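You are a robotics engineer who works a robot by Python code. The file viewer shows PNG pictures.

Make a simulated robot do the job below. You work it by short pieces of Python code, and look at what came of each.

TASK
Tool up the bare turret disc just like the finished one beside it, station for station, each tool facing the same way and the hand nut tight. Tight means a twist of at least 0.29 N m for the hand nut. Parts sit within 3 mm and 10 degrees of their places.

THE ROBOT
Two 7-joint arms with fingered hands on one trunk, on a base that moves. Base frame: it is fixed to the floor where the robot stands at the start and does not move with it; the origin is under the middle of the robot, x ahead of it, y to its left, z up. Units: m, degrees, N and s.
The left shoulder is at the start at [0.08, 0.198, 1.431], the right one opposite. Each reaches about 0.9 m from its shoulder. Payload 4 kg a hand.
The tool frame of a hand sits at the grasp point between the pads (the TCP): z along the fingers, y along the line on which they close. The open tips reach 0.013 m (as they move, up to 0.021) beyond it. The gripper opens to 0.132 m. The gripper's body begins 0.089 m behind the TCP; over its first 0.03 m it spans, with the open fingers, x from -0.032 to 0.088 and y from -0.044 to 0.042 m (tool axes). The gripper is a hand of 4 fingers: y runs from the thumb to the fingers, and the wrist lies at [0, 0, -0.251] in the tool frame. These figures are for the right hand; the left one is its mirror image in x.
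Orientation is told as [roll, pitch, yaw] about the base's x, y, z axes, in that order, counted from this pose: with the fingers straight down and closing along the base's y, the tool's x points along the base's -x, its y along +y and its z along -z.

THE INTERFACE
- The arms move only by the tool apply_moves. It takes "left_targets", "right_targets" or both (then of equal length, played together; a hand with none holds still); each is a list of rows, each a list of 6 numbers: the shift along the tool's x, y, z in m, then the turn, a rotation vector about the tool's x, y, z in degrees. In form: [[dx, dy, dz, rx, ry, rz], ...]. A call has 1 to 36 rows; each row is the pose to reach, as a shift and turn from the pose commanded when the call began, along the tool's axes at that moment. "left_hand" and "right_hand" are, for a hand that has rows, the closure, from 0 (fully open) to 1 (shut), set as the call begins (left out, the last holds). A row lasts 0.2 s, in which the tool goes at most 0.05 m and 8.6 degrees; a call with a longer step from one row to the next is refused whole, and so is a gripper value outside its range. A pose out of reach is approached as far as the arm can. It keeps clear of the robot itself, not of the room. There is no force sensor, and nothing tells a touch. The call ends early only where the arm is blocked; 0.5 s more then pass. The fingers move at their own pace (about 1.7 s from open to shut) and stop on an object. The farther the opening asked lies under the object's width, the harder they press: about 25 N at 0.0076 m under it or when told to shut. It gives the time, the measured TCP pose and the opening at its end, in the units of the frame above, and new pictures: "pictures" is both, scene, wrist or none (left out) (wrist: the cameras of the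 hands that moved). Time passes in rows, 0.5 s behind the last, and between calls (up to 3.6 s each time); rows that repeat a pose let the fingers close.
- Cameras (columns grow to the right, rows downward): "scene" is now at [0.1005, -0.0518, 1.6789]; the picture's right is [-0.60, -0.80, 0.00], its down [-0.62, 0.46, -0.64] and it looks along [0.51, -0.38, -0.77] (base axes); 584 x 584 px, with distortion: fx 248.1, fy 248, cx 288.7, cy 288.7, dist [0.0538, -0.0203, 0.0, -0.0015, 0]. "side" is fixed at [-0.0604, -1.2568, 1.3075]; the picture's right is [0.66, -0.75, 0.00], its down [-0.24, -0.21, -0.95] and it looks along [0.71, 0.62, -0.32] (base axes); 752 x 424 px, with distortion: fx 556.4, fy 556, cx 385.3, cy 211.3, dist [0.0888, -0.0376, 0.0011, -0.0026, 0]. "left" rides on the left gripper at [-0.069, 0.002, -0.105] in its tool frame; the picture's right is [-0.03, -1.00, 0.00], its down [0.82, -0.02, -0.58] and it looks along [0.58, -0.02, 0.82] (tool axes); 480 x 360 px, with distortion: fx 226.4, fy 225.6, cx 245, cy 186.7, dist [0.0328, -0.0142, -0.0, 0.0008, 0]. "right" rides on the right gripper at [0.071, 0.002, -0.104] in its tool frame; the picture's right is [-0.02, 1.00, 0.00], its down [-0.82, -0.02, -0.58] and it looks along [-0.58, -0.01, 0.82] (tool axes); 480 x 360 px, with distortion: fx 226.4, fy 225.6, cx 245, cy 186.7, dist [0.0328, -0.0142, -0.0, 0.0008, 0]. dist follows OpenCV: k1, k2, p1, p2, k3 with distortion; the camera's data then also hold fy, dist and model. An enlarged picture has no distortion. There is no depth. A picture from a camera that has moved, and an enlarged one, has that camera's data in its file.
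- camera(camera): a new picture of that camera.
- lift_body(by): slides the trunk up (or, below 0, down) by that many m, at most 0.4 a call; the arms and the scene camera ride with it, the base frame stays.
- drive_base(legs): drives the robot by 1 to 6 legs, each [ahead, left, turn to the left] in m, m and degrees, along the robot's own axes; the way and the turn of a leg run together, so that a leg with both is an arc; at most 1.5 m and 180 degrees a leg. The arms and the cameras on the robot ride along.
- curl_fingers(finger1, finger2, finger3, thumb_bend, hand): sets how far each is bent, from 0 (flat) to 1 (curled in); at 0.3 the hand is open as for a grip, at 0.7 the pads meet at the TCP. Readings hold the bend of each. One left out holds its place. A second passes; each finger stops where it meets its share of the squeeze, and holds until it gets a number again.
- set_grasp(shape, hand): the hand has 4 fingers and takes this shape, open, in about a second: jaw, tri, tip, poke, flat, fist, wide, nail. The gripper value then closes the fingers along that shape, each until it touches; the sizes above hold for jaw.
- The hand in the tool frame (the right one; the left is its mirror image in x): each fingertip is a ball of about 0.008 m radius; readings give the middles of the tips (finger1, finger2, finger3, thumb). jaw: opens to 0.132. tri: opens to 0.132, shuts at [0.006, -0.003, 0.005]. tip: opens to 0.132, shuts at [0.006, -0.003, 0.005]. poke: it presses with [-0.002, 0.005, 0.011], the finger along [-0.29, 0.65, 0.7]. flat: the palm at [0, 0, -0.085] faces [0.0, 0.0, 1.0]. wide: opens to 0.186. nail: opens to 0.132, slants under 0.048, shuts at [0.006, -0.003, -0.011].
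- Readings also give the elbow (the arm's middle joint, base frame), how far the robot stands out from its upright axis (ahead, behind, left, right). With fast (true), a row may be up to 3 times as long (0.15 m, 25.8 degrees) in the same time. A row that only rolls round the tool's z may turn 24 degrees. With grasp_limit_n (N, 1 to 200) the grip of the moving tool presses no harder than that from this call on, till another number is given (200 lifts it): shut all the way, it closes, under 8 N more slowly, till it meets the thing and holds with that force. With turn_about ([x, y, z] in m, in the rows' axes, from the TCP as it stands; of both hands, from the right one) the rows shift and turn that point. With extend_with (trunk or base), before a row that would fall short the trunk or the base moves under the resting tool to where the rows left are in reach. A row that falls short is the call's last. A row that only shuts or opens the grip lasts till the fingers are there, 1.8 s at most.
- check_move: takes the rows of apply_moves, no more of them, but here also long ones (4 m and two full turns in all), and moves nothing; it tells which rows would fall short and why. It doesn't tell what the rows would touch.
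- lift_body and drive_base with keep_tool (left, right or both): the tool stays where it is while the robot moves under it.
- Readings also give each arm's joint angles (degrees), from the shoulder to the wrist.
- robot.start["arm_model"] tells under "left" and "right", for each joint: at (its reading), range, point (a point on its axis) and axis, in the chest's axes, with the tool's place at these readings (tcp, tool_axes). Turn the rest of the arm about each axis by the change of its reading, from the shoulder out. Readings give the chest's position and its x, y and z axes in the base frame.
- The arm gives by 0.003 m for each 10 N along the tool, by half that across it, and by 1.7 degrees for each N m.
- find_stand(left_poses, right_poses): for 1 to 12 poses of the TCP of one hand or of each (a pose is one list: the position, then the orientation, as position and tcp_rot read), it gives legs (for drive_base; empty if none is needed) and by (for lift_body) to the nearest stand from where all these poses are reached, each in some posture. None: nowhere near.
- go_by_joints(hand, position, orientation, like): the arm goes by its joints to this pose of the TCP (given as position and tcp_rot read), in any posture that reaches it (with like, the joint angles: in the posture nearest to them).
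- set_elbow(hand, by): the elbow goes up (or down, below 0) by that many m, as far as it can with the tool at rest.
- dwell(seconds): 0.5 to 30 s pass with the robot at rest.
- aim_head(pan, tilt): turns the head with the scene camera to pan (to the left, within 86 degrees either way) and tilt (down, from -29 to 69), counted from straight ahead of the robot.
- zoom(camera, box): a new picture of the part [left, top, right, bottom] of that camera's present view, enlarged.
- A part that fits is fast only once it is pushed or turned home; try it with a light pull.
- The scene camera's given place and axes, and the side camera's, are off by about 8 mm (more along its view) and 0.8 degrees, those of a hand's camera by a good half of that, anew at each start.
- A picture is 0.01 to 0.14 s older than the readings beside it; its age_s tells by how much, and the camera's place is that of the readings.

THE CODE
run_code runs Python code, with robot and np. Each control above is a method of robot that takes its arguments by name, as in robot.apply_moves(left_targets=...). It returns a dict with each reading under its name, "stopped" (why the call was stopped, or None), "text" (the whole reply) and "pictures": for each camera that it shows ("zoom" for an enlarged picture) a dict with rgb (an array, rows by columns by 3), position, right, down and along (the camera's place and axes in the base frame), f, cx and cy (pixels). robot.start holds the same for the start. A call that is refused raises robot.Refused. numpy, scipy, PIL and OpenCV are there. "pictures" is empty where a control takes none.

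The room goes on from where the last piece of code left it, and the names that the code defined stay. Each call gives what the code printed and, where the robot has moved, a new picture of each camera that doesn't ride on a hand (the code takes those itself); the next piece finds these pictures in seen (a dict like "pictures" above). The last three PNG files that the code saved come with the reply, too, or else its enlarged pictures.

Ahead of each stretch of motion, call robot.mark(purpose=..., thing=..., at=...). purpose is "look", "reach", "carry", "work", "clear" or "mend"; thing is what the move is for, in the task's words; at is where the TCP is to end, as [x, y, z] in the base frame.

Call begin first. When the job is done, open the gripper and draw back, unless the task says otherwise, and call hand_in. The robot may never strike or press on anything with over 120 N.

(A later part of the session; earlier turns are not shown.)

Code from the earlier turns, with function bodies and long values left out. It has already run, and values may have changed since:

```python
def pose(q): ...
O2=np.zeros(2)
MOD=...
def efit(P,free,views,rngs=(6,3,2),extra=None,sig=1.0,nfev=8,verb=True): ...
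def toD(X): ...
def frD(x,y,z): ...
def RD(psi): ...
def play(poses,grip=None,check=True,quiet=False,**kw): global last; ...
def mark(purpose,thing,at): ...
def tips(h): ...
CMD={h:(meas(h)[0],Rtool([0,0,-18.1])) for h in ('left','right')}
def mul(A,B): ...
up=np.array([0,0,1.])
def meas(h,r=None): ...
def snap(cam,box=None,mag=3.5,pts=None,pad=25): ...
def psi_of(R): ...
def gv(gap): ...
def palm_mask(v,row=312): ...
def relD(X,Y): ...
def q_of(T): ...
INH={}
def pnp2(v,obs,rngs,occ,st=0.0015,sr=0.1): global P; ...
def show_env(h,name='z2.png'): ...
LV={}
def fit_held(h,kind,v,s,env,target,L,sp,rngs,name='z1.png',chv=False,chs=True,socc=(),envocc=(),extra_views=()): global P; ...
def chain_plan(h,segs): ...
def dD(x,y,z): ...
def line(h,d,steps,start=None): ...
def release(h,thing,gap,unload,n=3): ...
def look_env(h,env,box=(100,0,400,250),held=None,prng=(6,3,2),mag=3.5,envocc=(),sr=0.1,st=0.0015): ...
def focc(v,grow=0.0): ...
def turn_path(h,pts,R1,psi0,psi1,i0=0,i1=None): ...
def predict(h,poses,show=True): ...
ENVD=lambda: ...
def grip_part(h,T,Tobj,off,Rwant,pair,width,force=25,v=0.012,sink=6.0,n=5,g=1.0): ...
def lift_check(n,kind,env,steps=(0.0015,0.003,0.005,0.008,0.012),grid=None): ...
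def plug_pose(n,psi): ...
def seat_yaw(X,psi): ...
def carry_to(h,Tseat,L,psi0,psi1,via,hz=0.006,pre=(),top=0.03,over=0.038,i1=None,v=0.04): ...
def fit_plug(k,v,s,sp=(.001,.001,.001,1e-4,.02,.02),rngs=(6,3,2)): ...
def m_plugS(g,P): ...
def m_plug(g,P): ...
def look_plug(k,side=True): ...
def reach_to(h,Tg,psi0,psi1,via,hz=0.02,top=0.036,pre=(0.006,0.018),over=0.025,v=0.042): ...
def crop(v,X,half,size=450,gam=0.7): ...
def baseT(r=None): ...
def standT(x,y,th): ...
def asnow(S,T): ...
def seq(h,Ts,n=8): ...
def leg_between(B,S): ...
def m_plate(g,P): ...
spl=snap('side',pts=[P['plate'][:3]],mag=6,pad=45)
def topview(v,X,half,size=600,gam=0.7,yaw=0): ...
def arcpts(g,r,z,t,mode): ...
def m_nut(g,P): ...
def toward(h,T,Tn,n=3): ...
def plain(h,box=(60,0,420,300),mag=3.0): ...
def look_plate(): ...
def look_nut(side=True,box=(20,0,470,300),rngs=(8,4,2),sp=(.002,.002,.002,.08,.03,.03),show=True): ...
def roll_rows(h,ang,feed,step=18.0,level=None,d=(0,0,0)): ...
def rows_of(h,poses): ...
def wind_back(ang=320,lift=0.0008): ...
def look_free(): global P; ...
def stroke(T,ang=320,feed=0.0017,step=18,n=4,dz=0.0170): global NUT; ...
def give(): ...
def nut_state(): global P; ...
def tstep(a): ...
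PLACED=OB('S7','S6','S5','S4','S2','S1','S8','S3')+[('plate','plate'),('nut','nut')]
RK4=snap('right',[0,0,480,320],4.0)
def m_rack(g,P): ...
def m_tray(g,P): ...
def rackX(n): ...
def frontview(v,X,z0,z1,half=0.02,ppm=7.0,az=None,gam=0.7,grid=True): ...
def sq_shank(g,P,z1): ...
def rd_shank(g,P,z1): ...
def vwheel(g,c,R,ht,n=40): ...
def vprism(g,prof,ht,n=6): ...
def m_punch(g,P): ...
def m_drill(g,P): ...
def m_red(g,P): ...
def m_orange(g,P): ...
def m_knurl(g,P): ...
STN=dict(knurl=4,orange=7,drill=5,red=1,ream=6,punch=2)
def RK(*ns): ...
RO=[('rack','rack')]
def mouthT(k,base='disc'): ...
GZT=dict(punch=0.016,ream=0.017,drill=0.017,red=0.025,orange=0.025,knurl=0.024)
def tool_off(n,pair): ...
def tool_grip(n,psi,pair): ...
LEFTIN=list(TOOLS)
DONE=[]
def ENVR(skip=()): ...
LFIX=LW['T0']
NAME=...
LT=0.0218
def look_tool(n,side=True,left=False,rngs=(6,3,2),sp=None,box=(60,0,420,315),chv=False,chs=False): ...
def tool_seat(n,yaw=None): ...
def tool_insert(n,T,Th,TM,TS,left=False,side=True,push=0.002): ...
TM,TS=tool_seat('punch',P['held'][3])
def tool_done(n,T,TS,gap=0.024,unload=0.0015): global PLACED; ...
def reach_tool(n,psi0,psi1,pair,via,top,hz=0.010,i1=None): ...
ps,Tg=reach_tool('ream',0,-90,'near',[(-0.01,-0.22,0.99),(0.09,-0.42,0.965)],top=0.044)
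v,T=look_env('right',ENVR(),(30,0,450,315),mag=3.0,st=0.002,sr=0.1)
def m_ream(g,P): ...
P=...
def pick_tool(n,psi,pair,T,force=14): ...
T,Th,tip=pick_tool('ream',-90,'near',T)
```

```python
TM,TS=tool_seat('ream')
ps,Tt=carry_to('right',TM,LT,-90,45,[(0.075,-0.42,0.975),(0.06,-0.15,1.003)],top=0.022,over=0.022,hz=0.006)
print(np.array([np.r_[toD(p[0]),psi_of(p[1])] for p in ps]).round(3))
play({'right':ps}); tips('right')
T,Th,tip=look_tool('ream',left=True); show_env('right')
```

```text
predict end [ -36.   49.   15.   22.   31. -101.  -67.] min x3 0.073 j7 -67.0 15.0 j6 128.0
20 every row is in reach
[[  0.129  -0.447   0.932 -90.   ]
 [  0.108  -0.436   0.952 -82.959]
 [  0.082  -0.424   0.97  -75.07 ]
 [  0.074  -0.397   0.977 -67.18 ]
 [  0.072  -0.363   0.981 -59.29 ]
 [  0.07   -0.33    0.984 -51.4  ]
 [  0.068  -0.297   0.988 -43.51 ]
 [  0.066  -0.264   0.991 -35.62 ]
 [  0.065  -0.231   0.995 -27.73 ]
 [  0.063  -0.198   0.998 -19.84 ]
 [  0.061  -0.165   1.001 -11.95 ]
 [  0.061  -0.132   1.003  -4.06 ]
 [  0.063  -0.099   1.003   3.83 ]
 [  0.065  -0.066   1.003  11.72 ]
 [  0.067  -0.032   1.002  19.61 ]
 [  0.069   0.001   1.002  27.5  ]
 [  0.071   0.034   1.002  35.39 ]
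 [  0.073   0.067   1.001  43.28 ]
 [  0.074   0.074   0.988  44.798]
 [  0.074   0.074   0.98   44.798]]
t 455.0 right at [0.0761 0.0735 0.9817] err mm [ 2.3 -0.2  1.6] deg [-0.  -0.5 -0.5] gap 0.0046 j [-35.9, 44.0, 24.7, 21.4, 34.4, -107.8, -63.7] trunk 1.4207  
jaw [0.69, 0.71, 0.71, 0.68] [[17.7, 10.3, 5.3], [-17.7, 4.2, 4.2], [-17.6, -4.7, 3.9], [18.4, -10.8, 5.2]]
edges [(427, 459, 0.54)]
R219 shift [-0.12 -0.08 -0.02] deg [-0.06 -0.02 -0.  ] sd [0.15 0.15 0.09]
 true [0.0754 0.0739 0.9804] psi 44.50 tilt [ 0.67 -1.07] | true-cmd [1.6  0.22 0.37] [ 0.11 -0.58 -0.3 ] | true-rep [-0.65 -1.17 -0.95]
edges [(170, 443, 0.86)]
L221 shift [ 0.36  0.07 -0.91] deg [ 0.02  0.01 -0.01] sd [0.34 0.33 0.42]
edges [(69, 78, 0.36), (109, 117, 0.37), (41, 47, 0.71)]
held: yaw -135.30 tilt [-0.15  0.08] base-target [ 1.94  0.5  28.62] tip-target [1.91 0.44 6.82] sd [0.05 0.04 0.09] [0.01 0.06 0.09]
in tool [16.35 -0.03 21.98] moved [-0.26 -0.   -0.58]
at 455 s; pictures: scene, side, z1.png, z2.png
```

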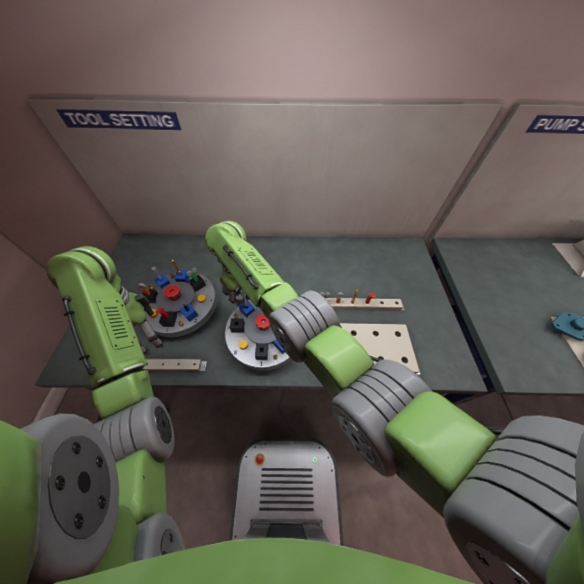

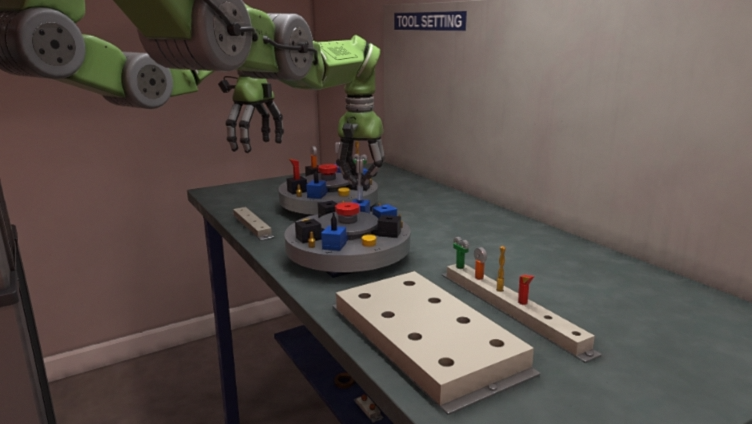

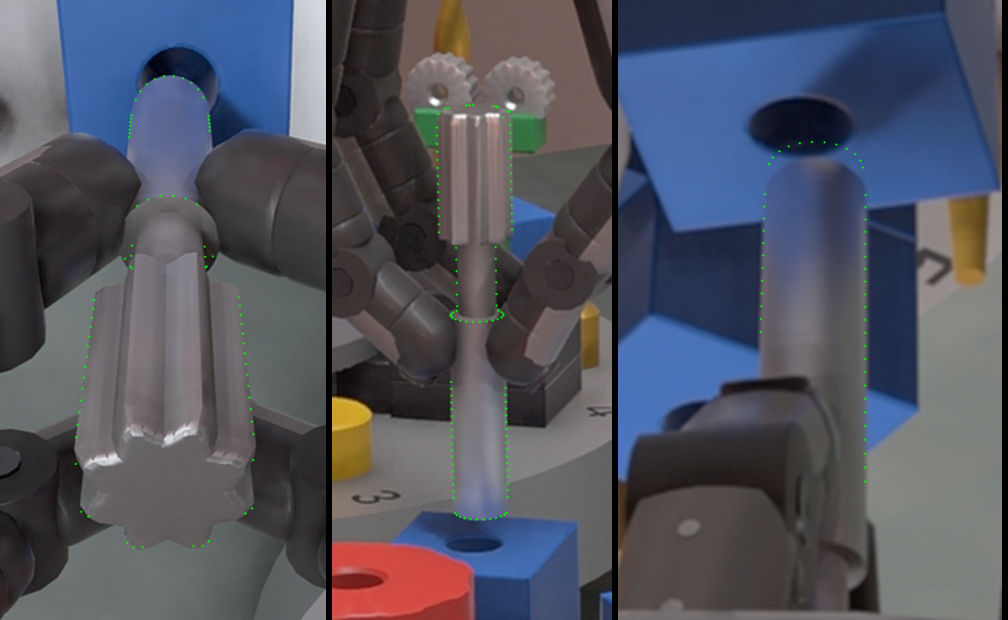

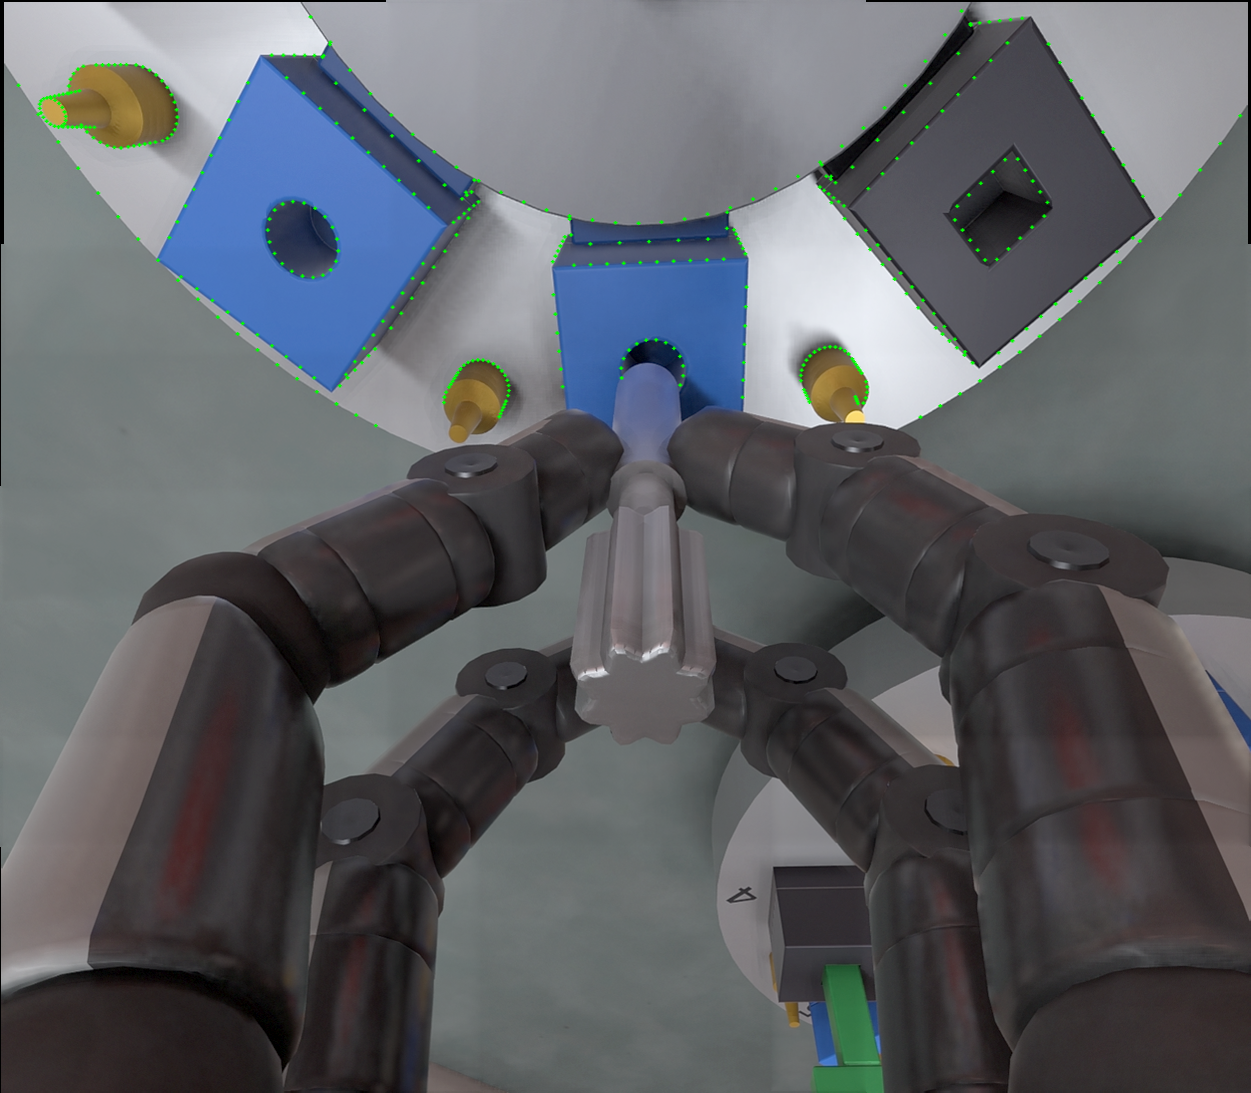

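```python
def look_tool(n,side=True,left=False,rngs=(6,3,2),sp=None,box=(60,0,420,315),chv=False,chs=False):
    global LFIX
    k=STN[n]; M=mouthT(k)[0]; rnd=n in('punch','drill'); sp=sp or (.0012,.0012,.0015,1e-4 if rnd else .03,.03,.03)
    v,T=look_env('right',ENVD(),box,held=n,mag=3.5,sr=0.12,st=0.002); c=mul(T,INH['right'])[0]
    s=snap('side',pts=[c-0.025*up,c+0.07*up],mag=6,pad=14) if side else None; LV['side']=s; ex=[]
    if left:
        Lp=snap('left',pts=[M,frD(-0.03,0.06,0.90),M+0.05*up],mag=6,pad=20); Lp['T0']=LFIX
        pnp2(Lp,ENVD(),(16,8,4,2),focc(v,0.002)+focc(Lp,0.002)+[(n,mul(T,INH['right']))],st=0.003,sr=0.06); palm_mask(Lp,309); ex=[Lp]; LV['leftv']=Lp; LFIX=Lp['T0']
    return fit_held('right',n,v,s,ENVD(),M,LT,sp,rngs,chv=chv,chs=chs,extra_views=ex)
T,Th,tip=look_tool('ream',left=True)
```

```text
edges [(426, 459, 0.51)]
R222 shift [-0.13 -0.1  -0.02] deg [-0.06 -0.03 -0.  ] sd [0.15 0.15 0.09]
 true [0.0754 0.074  0.9804] psi 44.50 tilt [ 0.67 -1.07] | true-cmd [1.59 0.24 0.37] [ 0.1  -0.58 -0.3 ] | true-rep [-0.65 -1.15 -0.95]
edges [(712, 747, 0.55)]
L224 shift [ 0.14  1.05 -3.21] deg [-0.07 -0.02  0.01] sd [0.22 0.15 0.2 ]
edges [(71, 78, 0.57), (109, 117, 0.41), (46, 47, 0.63)]
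held: yaw -136.51 tilt [-0.17  0.17] base-target [ 1.94  0.52 28.61] tip-target [1.88 0.46 6.81] sd [0.05 0.04 0.08] [0.83 0.06 0.09]
in tool [16.34 -0.02 22.  ] moved [-0.01  0.01  0.02]
at 455 s; pictures: z1.png
```

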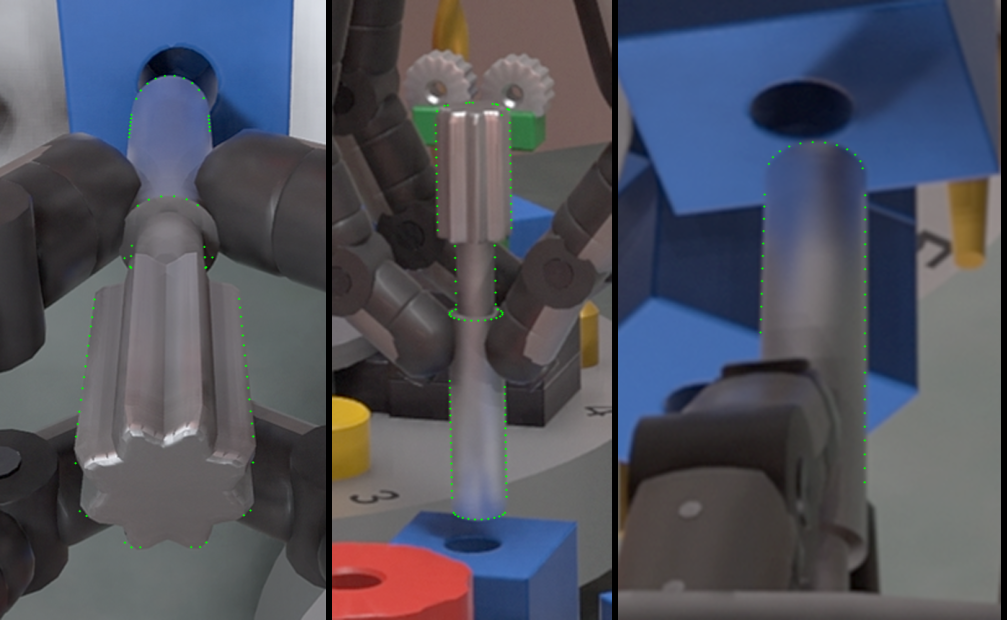

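```python
TM,TS=tool_seat('ream',mouthT(6)[1] is None or (q_of(mouthT(6))[3]-np.radians(0.6)))
T,Th,tip,ok=tool_insert('ream',T,Th,TM,TS,left=True)
```

```text
t 455.5 right at [0.0728 0.0733 0.9778] err mm [1.2 0.  2.3] deg [-0.3 -0.1  0. ] gap 0.0046 j [-36.0, 43.5, 24.7, 21.8, 34.3, -107.6, -64.9] trunk 1.4207  
edges [(405, 435, 0.53)]
R225 shift [-0.12  0.07  0.06] deg [ 0.01 -0.11  0.01] sd [0.14 0.15 0.09]
 true [0.073  0.0736 0.9759] psi 45.77 tilt [ 0.6  -0.95] | true-cmd [1.36 0.28 0.43] [-0.14 -0.31  0.06] | true-rep [ 0.9  -0.46 -1.06]
edges [(709, 738, 0.56)]
L227 shift [ 0.03  0.39 -0.33] deg [-0.02 -0.01 -0.02] sd [0.22 0.15 0.2 ]
edges [(69, 78, 0.5), (110, 117, 0.39), (48, 49, 0.48)]
held: yaw -136.02 tilt [-0.19  0.21] base-target [-0.24 -0.09 24.13] tip-target [-0.32 -0.16  2.33] sd [0.05 0.04 0.08] [0.89 0.06 0.08]
in tool [16.3  -0.02 22.03] moved [-0.04  0.01  0.03]
t 456.8 right at [0.0737 0.0736 0.9704] err mm [2.  0.2 2.1] deg [-0.3 -0.1 -0.2] gap 0.0046 j [-35.9, 43.5, 23.6, 22.1, 33.7, -106.1, -66.1] trunk 1.4207  
edges [(386, 416, 0.56)]
R228 shift [-0.12  0.06  0.05] deg [ 0.   -0.07 -0.04] sd [0.14 0.14 0.08]
 true [0.0736 0.0731 0.9688] psi 46.04 tilt [ 0.81 -1.2 ] | true-cmd [ 1.87 -0.26  0.55] [-0.13 -0.35 -0.09] | true-rep [-0.7   0.04 -1.9 ]
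edges [(691, 714, 0.56)]
L230 shift [-0.17 -0.09  0.11] deg [-0.02 -0.    0.01] sd [0.23 0.16 0.2 ]
edges [(58, 68, 0.38), (100, 103, 0.43), (38, 40, 0.62)]
held: yaw -136.67 tilt [0.79 0.47] base-target [ 0.42 -0.23 17.11] tip-target [ 0.24  0.08 -4.69] sd [0.06 0.05 0.12] [0.91 0.08 0.12]
in tool [16.14  0.24 21.83] moved [-0.16  0.25 -0.2 ]
t 458.3 right at [0.0735 0.0731 0.949 ] err mm [ 2.3 -0.5  1.8] deg [-0.2 -0.1 -0. ] gap 0.0049 j [-36.0, 45.7, 18.8, 21.3, 31.6, -101.6, -68.0] trunk 1.4204  
jaw [0.69, 0.71, 0.71, 0.68] [[18.2, 10.6, 4.9], [-17.7, 4.2, 4.2], [-17.6, -4.7, 3.9], [18.4, -10.8, 5.2]]
edges [(264, 304, 0.44)]
R231 shift [-0.05 -0.02 -0.05] deg [-0.03 -0.01  0.01] sd [0.16 0.14 0.07]
 true [0.0727 0.0741 0.949 ] psi 46.05 tilt [ 0.75 -1.11] | true-cmd [1.42 0.48 1.87] [-0.19 -0.26 -0.08] | true-rep [ 0.31 -0.6  -1.3 ]
edges [(573, 596, 0.57)]
L233 shift [-0.26 -0.    0.21] deg [ 0.01 -0.01 -0.02] sd [0.27 0.17 0.23]
edges [(46, 59, 0.39), (79, 80, 0.55), (31, 32, 0.91)]
held: yaw -137.07 tilt [ 0.19 -0.39] base-target [ 0.01  0.54 -1.93] tip-target [  0.15   0.61 -23.73] sd [0.11 0.12 0.1 ] [0.8  0.14 0.17]
in tool [15.91 -0.24 21.13] moved [-0.22 -0.48 -0.7 ]
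above seat mm 0.07
at 458 s; pictures: scene, side, z1.png
```

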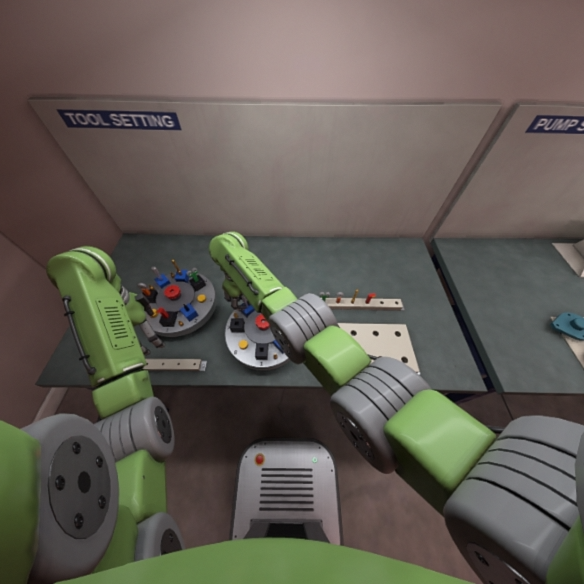

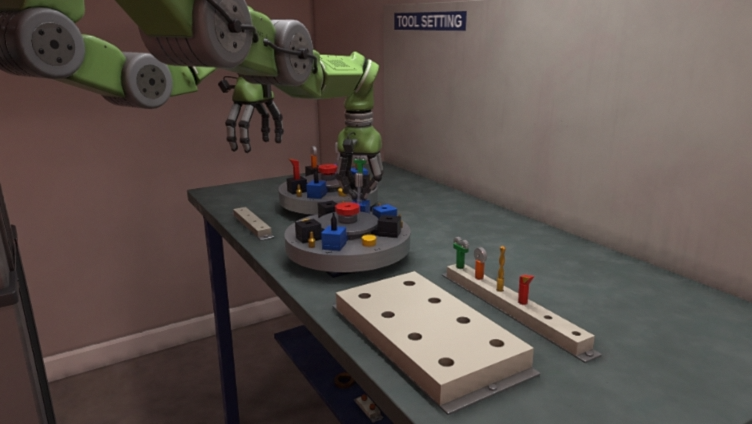

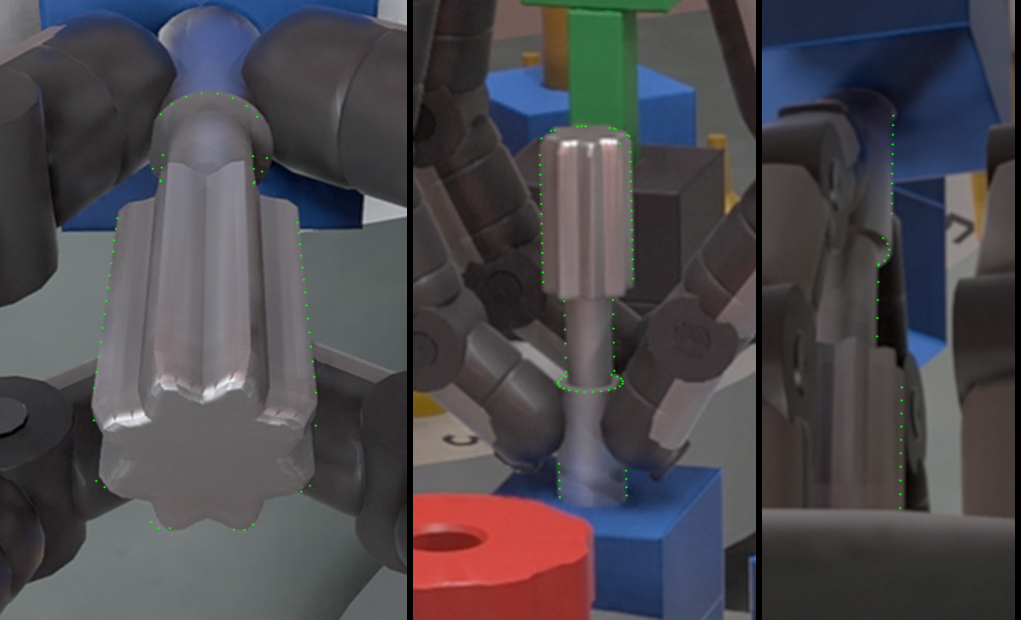

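```python
tool_done('ream',T,TS,gap=0.030)
ps,Tg=reach_tool('red',46,90,'far',[(0.08,-0.15,1.005),(0.105,-0.37,0.975)],top=0.072)
print(np.array([np.r_[toD(p[0]),psi_of(p[1])] for p in ps]).round(3))
mark('reach',NAME['red'],Tg[0])
play({'right':ps},{'right':gv(0.034)})
v,T=look_env('right',ENVR(),(30,0,450,315),mag=3.0,st=0.002,sr=0.1); show_env('right','z1.png'); print('to grip',relD(Tg[0],T[0]))
```

```text
t 459.4 right at [0.0729 0.0735 0.9486] err mm [ 1.6 -0.2 -0.1] deg [-0.3  0.  -0. ] gap 0.025 j [-36.0, 45.5, 19.0, 21.4, 31.6, -101.7, -68.0] trunk 1.4217  
jaw [0.62, 0.64, 0.64, 0.62] [[18.2, 21.4, 4.7], [-18.4, 17.3, 3.7], [-17.9, -19.3, 4.5], [18.3, -22.5, 5.0]]
predict end [  12.   32.   18.   37.   33. -105. -159.] min x3 0.103 j7 -159.0 -63.0 j6 133.0
21 every row is in reach
max j3 55.0
[[ 0.073  0.074  0.954 46.129]
 [ 0.073  0.074  0.966 46.129]
 [ 0.073  0.074  0.982 46.129]
 [ 0.073  0.074  1.    46.129]
 [ 0.073  0.053  1.019 47.945]
 [ 0.075  0.013  1.016 51.524]
 [ 0.076 -0.027  1.013 55.103]
 [ 0.077 -0.067  1.011 58.682]
 [ 0.079 -0.107  1.008 62.261]
 [ 0.08  -0.148  1.005 65.84 ]
 [ 0.084 -0.187  1.    69.42 ]
 [ 0.089 -0.227  0.995 72.999]
 [ 0.093 -0.267  0.989 76.578]
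 [ 0.098 -0.306  0.984 80.157]
 [ 0.102 -0.346  0.978 83.736]
 [ 0.114 -0.378  0.964 87.316]
 [ 0.126 -0.389  0.949 89.284]
 [ 0.13  -0.393  0.939 90.   ]
 [ 0.13  -0.393  0.925 90.   ]
 [ 0.13  -0.393  0.912 90.   ]
 [ 0.13  -0.393  0.902 90.   ]]
t 464.1 right at [ 0.1294 -0.3937  0.9035] err mm [-0.7 -0.9  1.7] deg [-0.2 -0.3 -0.2] gap 0.033 j [12.3, 31.3, 20.5, 36.9, 34.2, -107.1, -157.6] trunk 1.4209  
edges [(338, 357, 0.21)]
R234 shift [-0.1   0.19  0.13] deg [ 0.11 -0.05  0.08] sd [0.11 0.12 0.13]
 true [ 0.1298 -0.394   0.9027] psi 89.89 tilt [-0.13 -0.32] | true-cmd [-0.4  -1.21  0.99] [-0.13 -0.32 -0.11] | true-rep [ 1.28 -0.01 -1.18]
to grip [  0.4    1.21 -10.99]
at 464 s; pictures: scene, side, z1.png
```

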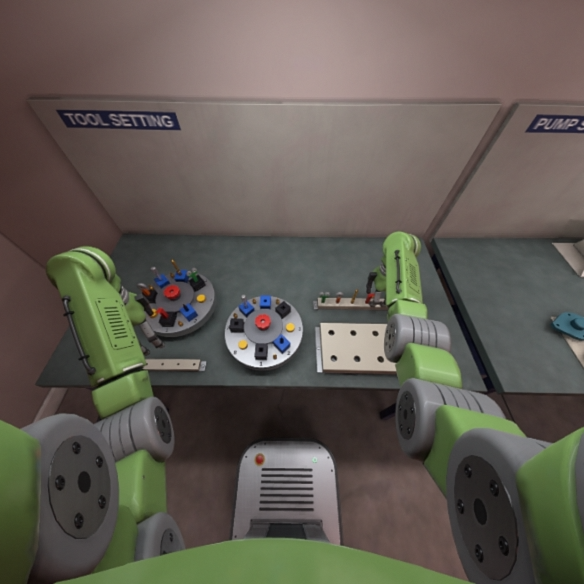

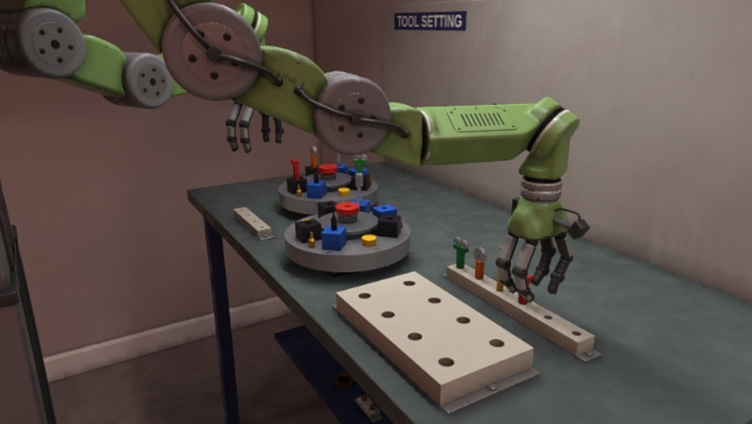

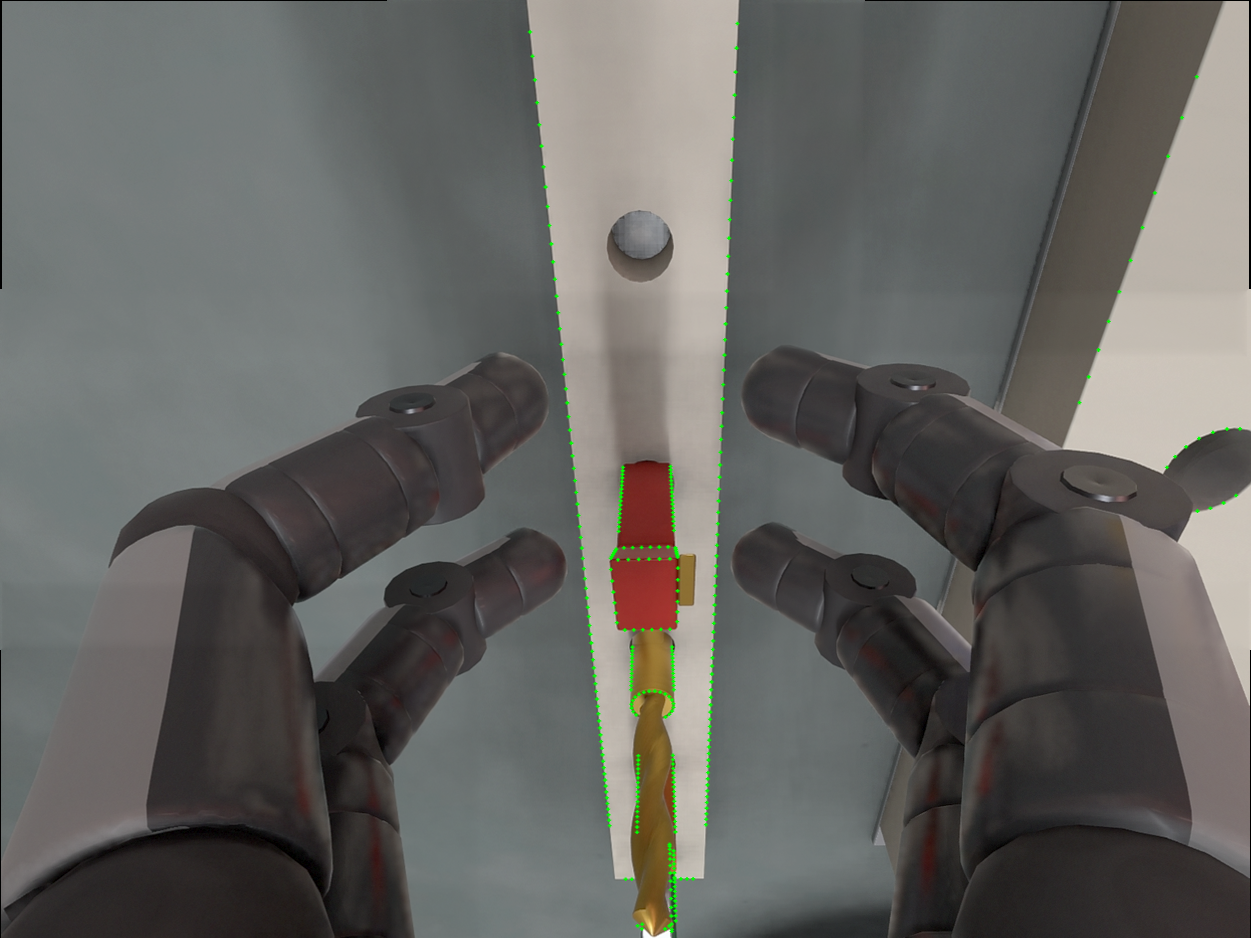

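```python
GZT['red']=0.022
T,Th,tip=pick_tool('red',90,'far',T)
```

```text
t 465.2 right at [ 0.1299 -0.3937  0.8894] err mm [-0.6 -2.1  1.6] deg [-0.4 -0.6 -0.3] gap 0.033 j [12.2, 32.9, 17.8, 35.5, 32.5, -103.5, -159.2] trunk 1.4209  
t 467.8 right at [ 0.1302 -0.393   0.8887] err mm [ 0.  -0.2 -0.1] deg [-0.2 -0.3 -0.2] gap 0.0 j [12.1, 32.9, 17.8, 35.5, 32.5, -103.5, -159.1] trunk 1.4209  
jaw [0.71, 0.68, 0.68, 0.7] [[17.9, 6.3, 2.9], [-17.4, 11.3, 5.1], [-17.4, -11.3, 5.1], [18.6, -3.9, 4.0]]
span 6.6 of 11.8
t 469.4 right at [ 0.1291 -0.3915  0.92  ] err mm [-1.1  1.3  0.2] deg [ 0.5  0.  -0.2] gap 0.0 j [12.2, 30.1, 23.7, 37.4, 36.6, -111.4, -155.4] trunk 1.4209  
jaw [0.71, 0.68, 0.68, 0.7] [[17.9, 6.3, 2.9], [-17.4, 11.3, 5.1], [-17.4, -11.3, 5.1], [18.6, -3.9, 4.0]]
edges [(255, 267, 0.22)]
R235 shift [-0.03  0.17  0.14] deg [ 0.09 -0.02  0.11] sd [0.16 0.2  0.12]
 true [ 0.1295 -0.3911  0.9196] psi 89.91 tilt [0.29 0.17] | true-cmd [-0.69  1.68 -0.16] [ 0.29  0.17 -0.09] | true-rep [ 1.05  0.93 -0.03]
edges [(81, 82, 0.34), (36, 37, 0.22)]
held: yaw 89.91 tilt [0.66 0.48] base-target [-1.14  2.34 31.88] tip-target [-1.33  2.59 10.08] sd [0.07 0.08 0.11] [0.46 0.1  0.08]
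in tool [-18.53   0.4   26.06] moved [-0.53  0.4  -0.94]
at 469 s; pictures: scene, side, z1.png
```

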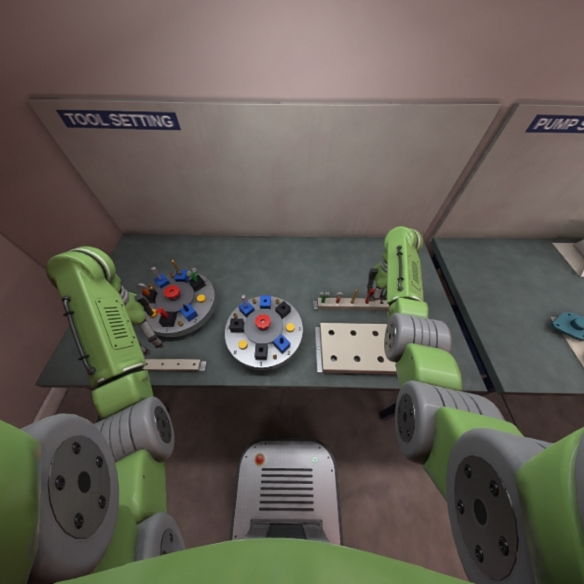

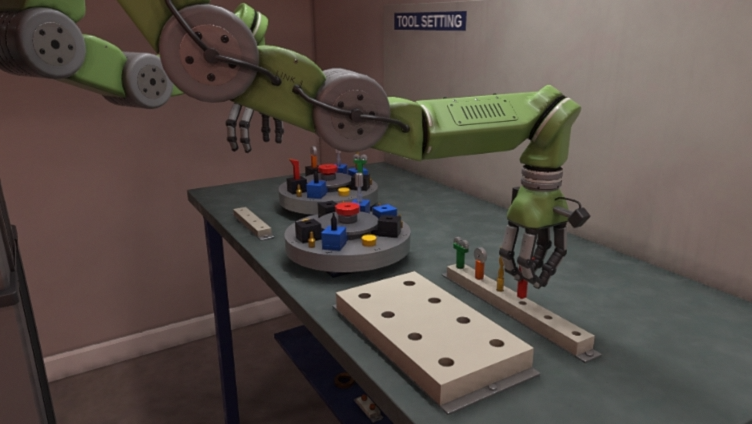

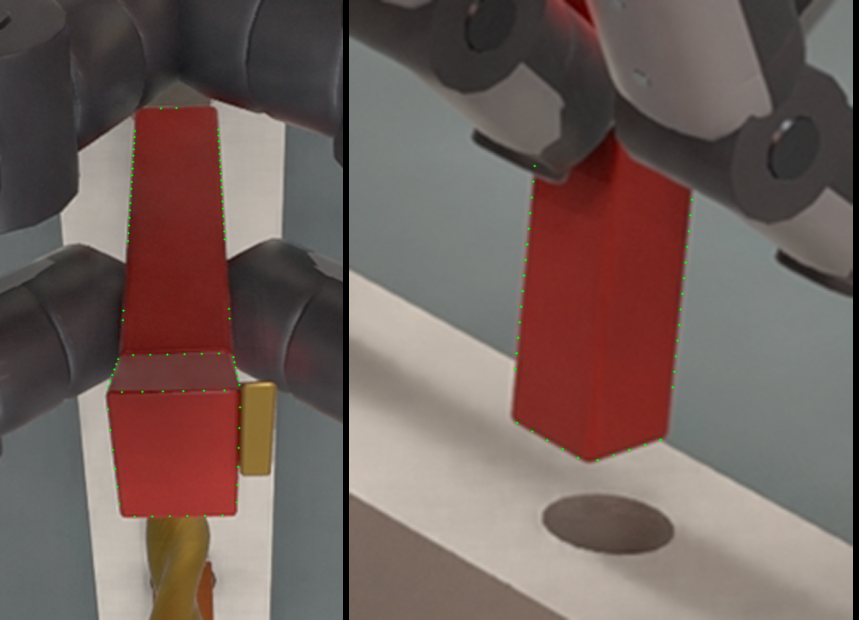

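```python
TM,TS=tool_seat('red')
ps,Tt=carry_to('right',TM,LT,90,0,[(0.055,-0.37,0.965),(-0.05,-0.13,1.026)],top=0.016,over=0.042,hz=0.006)
print(np.array([np.r_[toD(p[0]),psi_of(p[1])] for p in ps]).round(3))
qs=predict('right',ps); print(qs[:,2].max())
assert qs[:,2].max()<88
play({'right':ps}); tips('right')
T,Th,tip=look_tool('red'); show_env('right')
```

```text
predict end [ -43.  -20.   79.   38.   42. -121.   -5.] min x3 0.006 j7 -153.0 1.0 j6 140.0
16 every row is in reach
[[ 0.127 -0.392  0.935 89.727]
 [ 0.094 -0.382  0.95  82.645]
 [ 0.06  -0.37   0.963 75.563]
 [ 0.042 -0.339  0.973 68.482]
 [ 0.026 -0.305  0.982 61.4  ]
 [ 0.011 -0.27   0.99  54.318]
 [-0.004 -0.235  0.999 47.237]
 [-0.019 -0.201  1.008 40.155]
 [-0.034 -0.166  1.017 33.074]
 [-0.05  -0.131  1.025 25.992]
 [-0.065 -0.095  1.026 18.91 ]
 [-0.08  -0.06   1.026 11.829]
 [-0.096 -0.024  1.026  4.747]
 [-0.106 -0.     1.012  0.003]
 [-0.106 -0.     0.991  0.003]
 [-0.106 -0.     0.983  0.003]]
predict end [ -43.  -21.   84.   38.   45. -126.   -2.] min x3 0.006 j7 -153.0 1.0 j6 140.0
91.35113154397519
Traceback (most recent call last):
  File "code175", line 5, in <module>
    assert qs[:,2].max()<88
           ^^^^^^^^^^^^^^^^
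AssertionError
at 469 s; pictures: scene, side
```

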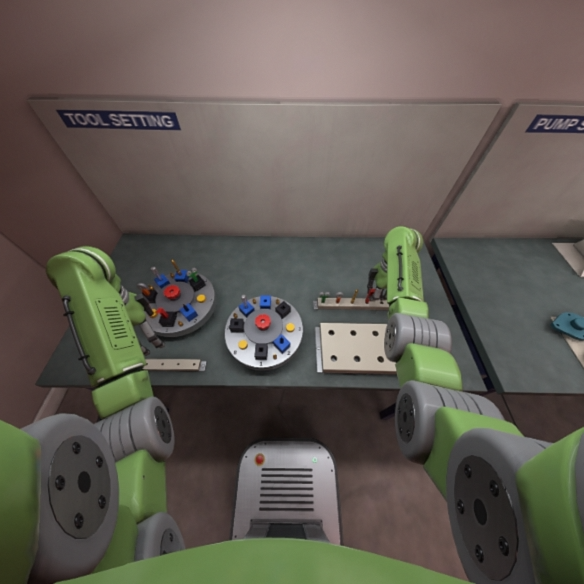

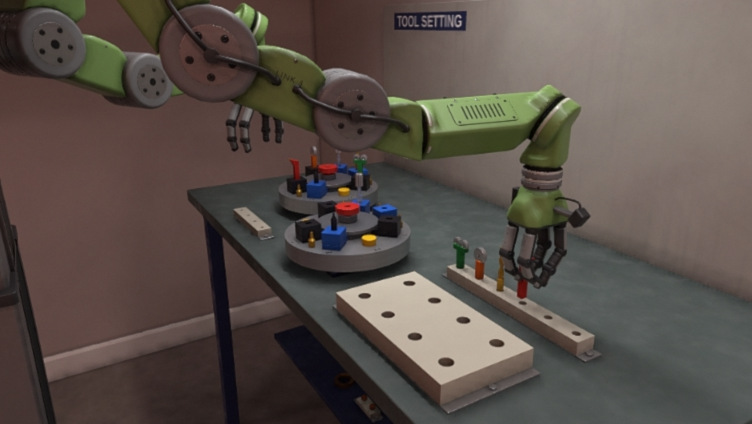

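```python
play({'right':ps}); tips('right')
T,Th,tip=look_tool('red'); show_env('right')
```

```text
t 473.6 right at [-0.1079 -0.0015  0.985 ] err mm [-1.5 -1.3  1.6] deg [0.1 0.2 0.1] gap 0.0 j [-42.5, -20.6, 82.1, 39.9, 45.5, -127.4, -1.8] trunk 1.4209  
jaw [0.71, 0.68, 0.68, 0.7] [[17.9, 6.3, 2.9], [-17.4, 11.3, 5.1], [-17.4, -11.3, 5.1], [18.6, -3.9, 4.0]]
edges [(517, 538, 0.42)]
R237 shift [0.06 0.2  0.03] deg [ 0.04 -0.07 -0.09] sd [0.16 0.14 0.08]
 true [-0.1069 -0.0003  0.9841] psi 0.20 tilt [-0.29  0.49] | true-cmd [-0.51  0.    0.69] [0.02 0.13 0.19] | true-rep [-0.62  0.36 -2.01]
edges [(82, 82, 0.5), (69, 69, 0.25)]
held: yaw 0.46 tilt [-0.26 -0.3 ] base-target [-0.54 -0.01 28.8 ] tip-target [-0.43 -0.11  7.  ] sd [0.07 0.05 0.1 ] [0.39 0.07 0.1 ]
in tool [-18.55   0.31  25.72] moved [-0.02 -0.09 -0.35]
at 474 s; pictures: scene, side, z1.png, z2.png
```

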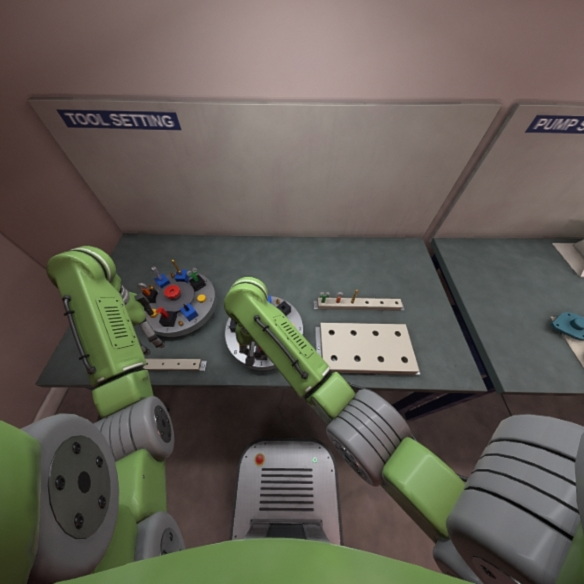

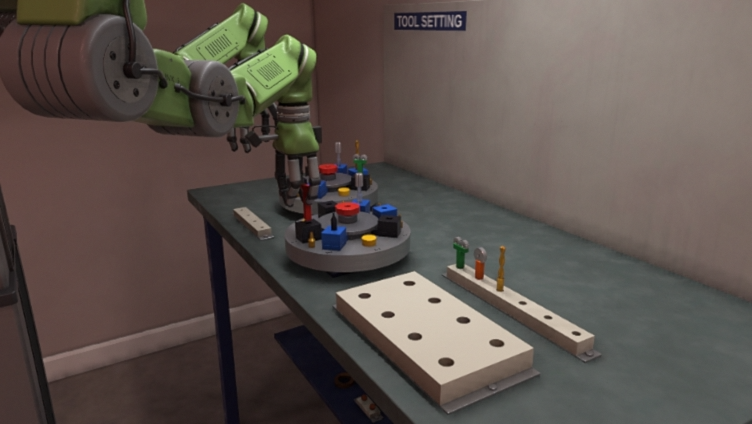

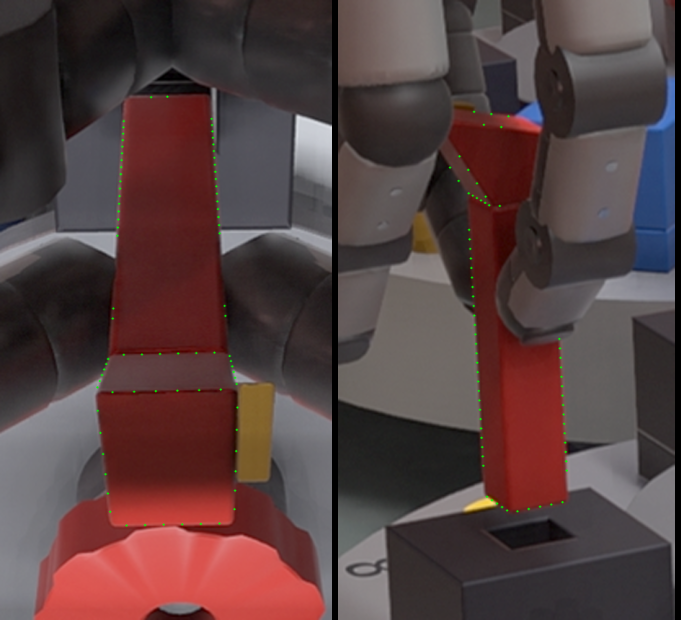

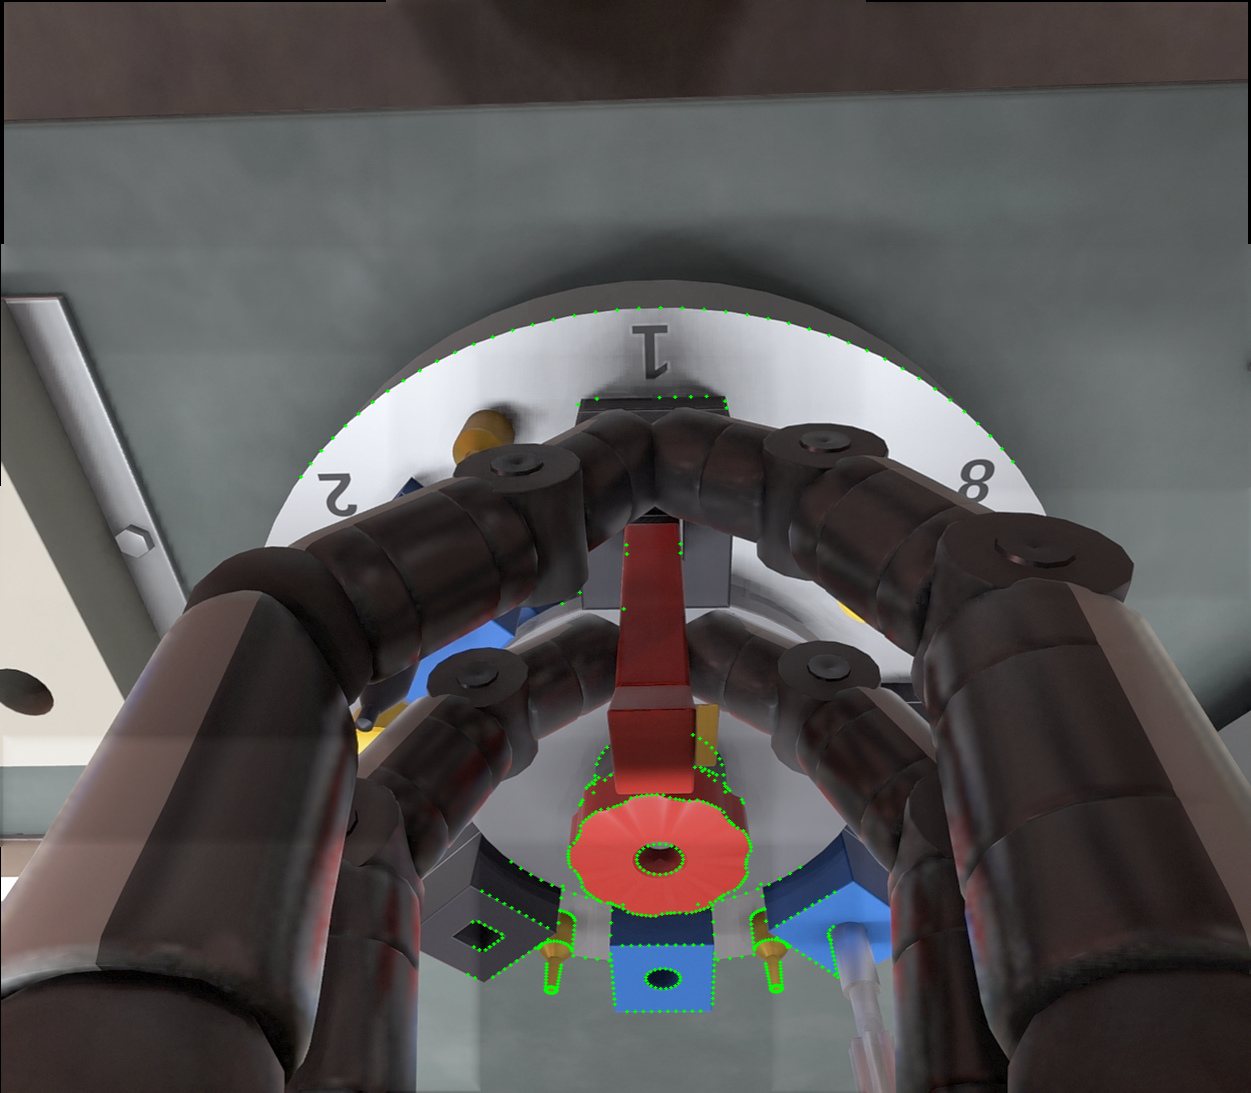

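```python
T,Th,tip,ok=tool_insert('red',T,Th,TM,TS)
```

```text
t 474.2 right at [-0.1052 -0.      0.9811] err mm [0.5 0.2 2.4] deg [ 0.3 -0.1  0.1] gap 0.0 j [-42.1, -20.4, 81.3, 40.1, 45.2, -126.3, -2.3] trunk 1.4209  
edges [(512, 532, 0.4)]
R239 shift [-0.07  0.22 -0.04] deg [-0.04 -0.09 -0.01] sd [0.16 0.14 0.07]
 true [-0.1055 -0.0003  0.9795] psi -0.27 tilt [0.08 0.62] | true-cmd [ 0.19 -0.05  0.75] [ 0.13 -0.05  0.19] | true-rep [ 0.47  0.63 -0.8 ]
edges [(82, 82, 0.56), (70, 70, 0.23)]
held: yaw -0.06 tilt [ 0.08 -0.04] base-target [ 0.72 -0.04 24.03] tip-target [ 0.74 -0.01  2.23] sd [0.07 0.05 0.1 ] [0.38 0.07 0.11]
in tool [-18.5    0.27  25.8 ] moved [ 0.05 -0.04  0.09]
t 475.3 right at [-0.1051  0.0001  0.9714] err mm [ 1.3  0.2 -0.1] deg [ 0.3 -0.1 -0.1] gap 0.0 j [-42.2, -19.9, 80.0, 40.0, 44.5, -125.1, -3.0] trunk 1.4209  
edges [(513, 530, 0.44)]
R241 shift [-0.14 -0.04 -0.1 ] deg [-0.07  0.01 -0.08] sd [0.15 0.13 0.07]
 true [-0.1058  0.0005  0.9718] psi -0.29 tilt [0.   0.74] | true-cmd [0.61 0.66 0.29] [0.13 0.04 0.1 ] | true-rep [ 0.23 -0.69 -1.59]
edges [(81, 81, 0.54), (60, 60, 0.28)]
held: yaw -0.23 tilt [-0.13 -0.06] base-target [ 0.41  0.64 16.49] tip-target [ 0.43  0.59 -5.31] sd [0.07 0.05 0.15] [0.38 0.08 0.14]
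in tool [-18.52   0.23  25.62] moved [-0.02 -0.04 -0.18]
t 476.7 right at [-0.1059  0.0001  0.9544] err mm [0.9 0.9 3.4] deg [ 0.2 -0.2 -0.1] gap 0.0 j [-42.3, -19.6, 77.1, 40.6, 42.4, -121.6, -5.0] trunk 1.4209  
jaw [0.71, 0.68, 0.69, 0.7] [[17.9, 6.3, 2.9], [-17.4, 11.3, 5.1], [-17.4, -11.3, 5.1], [18.6, -3.9, 4.0]]
edges [(480, 493, 0.46)]
R243 shift [-0.08  0.02 -0.05] deg [-0.04  0.01 -0.05] sd [0.13 0.11 0.07]
 true [-0.1064  0.0001  0.9531] psi -0.30 tilt [0.08 0.61] | true-cmd [0.39 0.92 2.07] [ 0.21 -0.1   0.1 ] | true-rep [-0.35 -0.24 -2.39]
edges [(60, 60, 0.35), (39, 40, 0.33)]
held: yaw -0.30 tilt [-0.13 -0.37] base-target [-0.09  0.33 -1.79] tip-target [  0.05   0.29 -23.59] sd [0.12 0.09 0.15] [0.35 0.12 0.18]
in tool [-18.59   0.27  25.24] moved [-0.07  0.04 -0.38]
above seat mm 0.21
at 477 s; pictures: scene, side, z1.png
```

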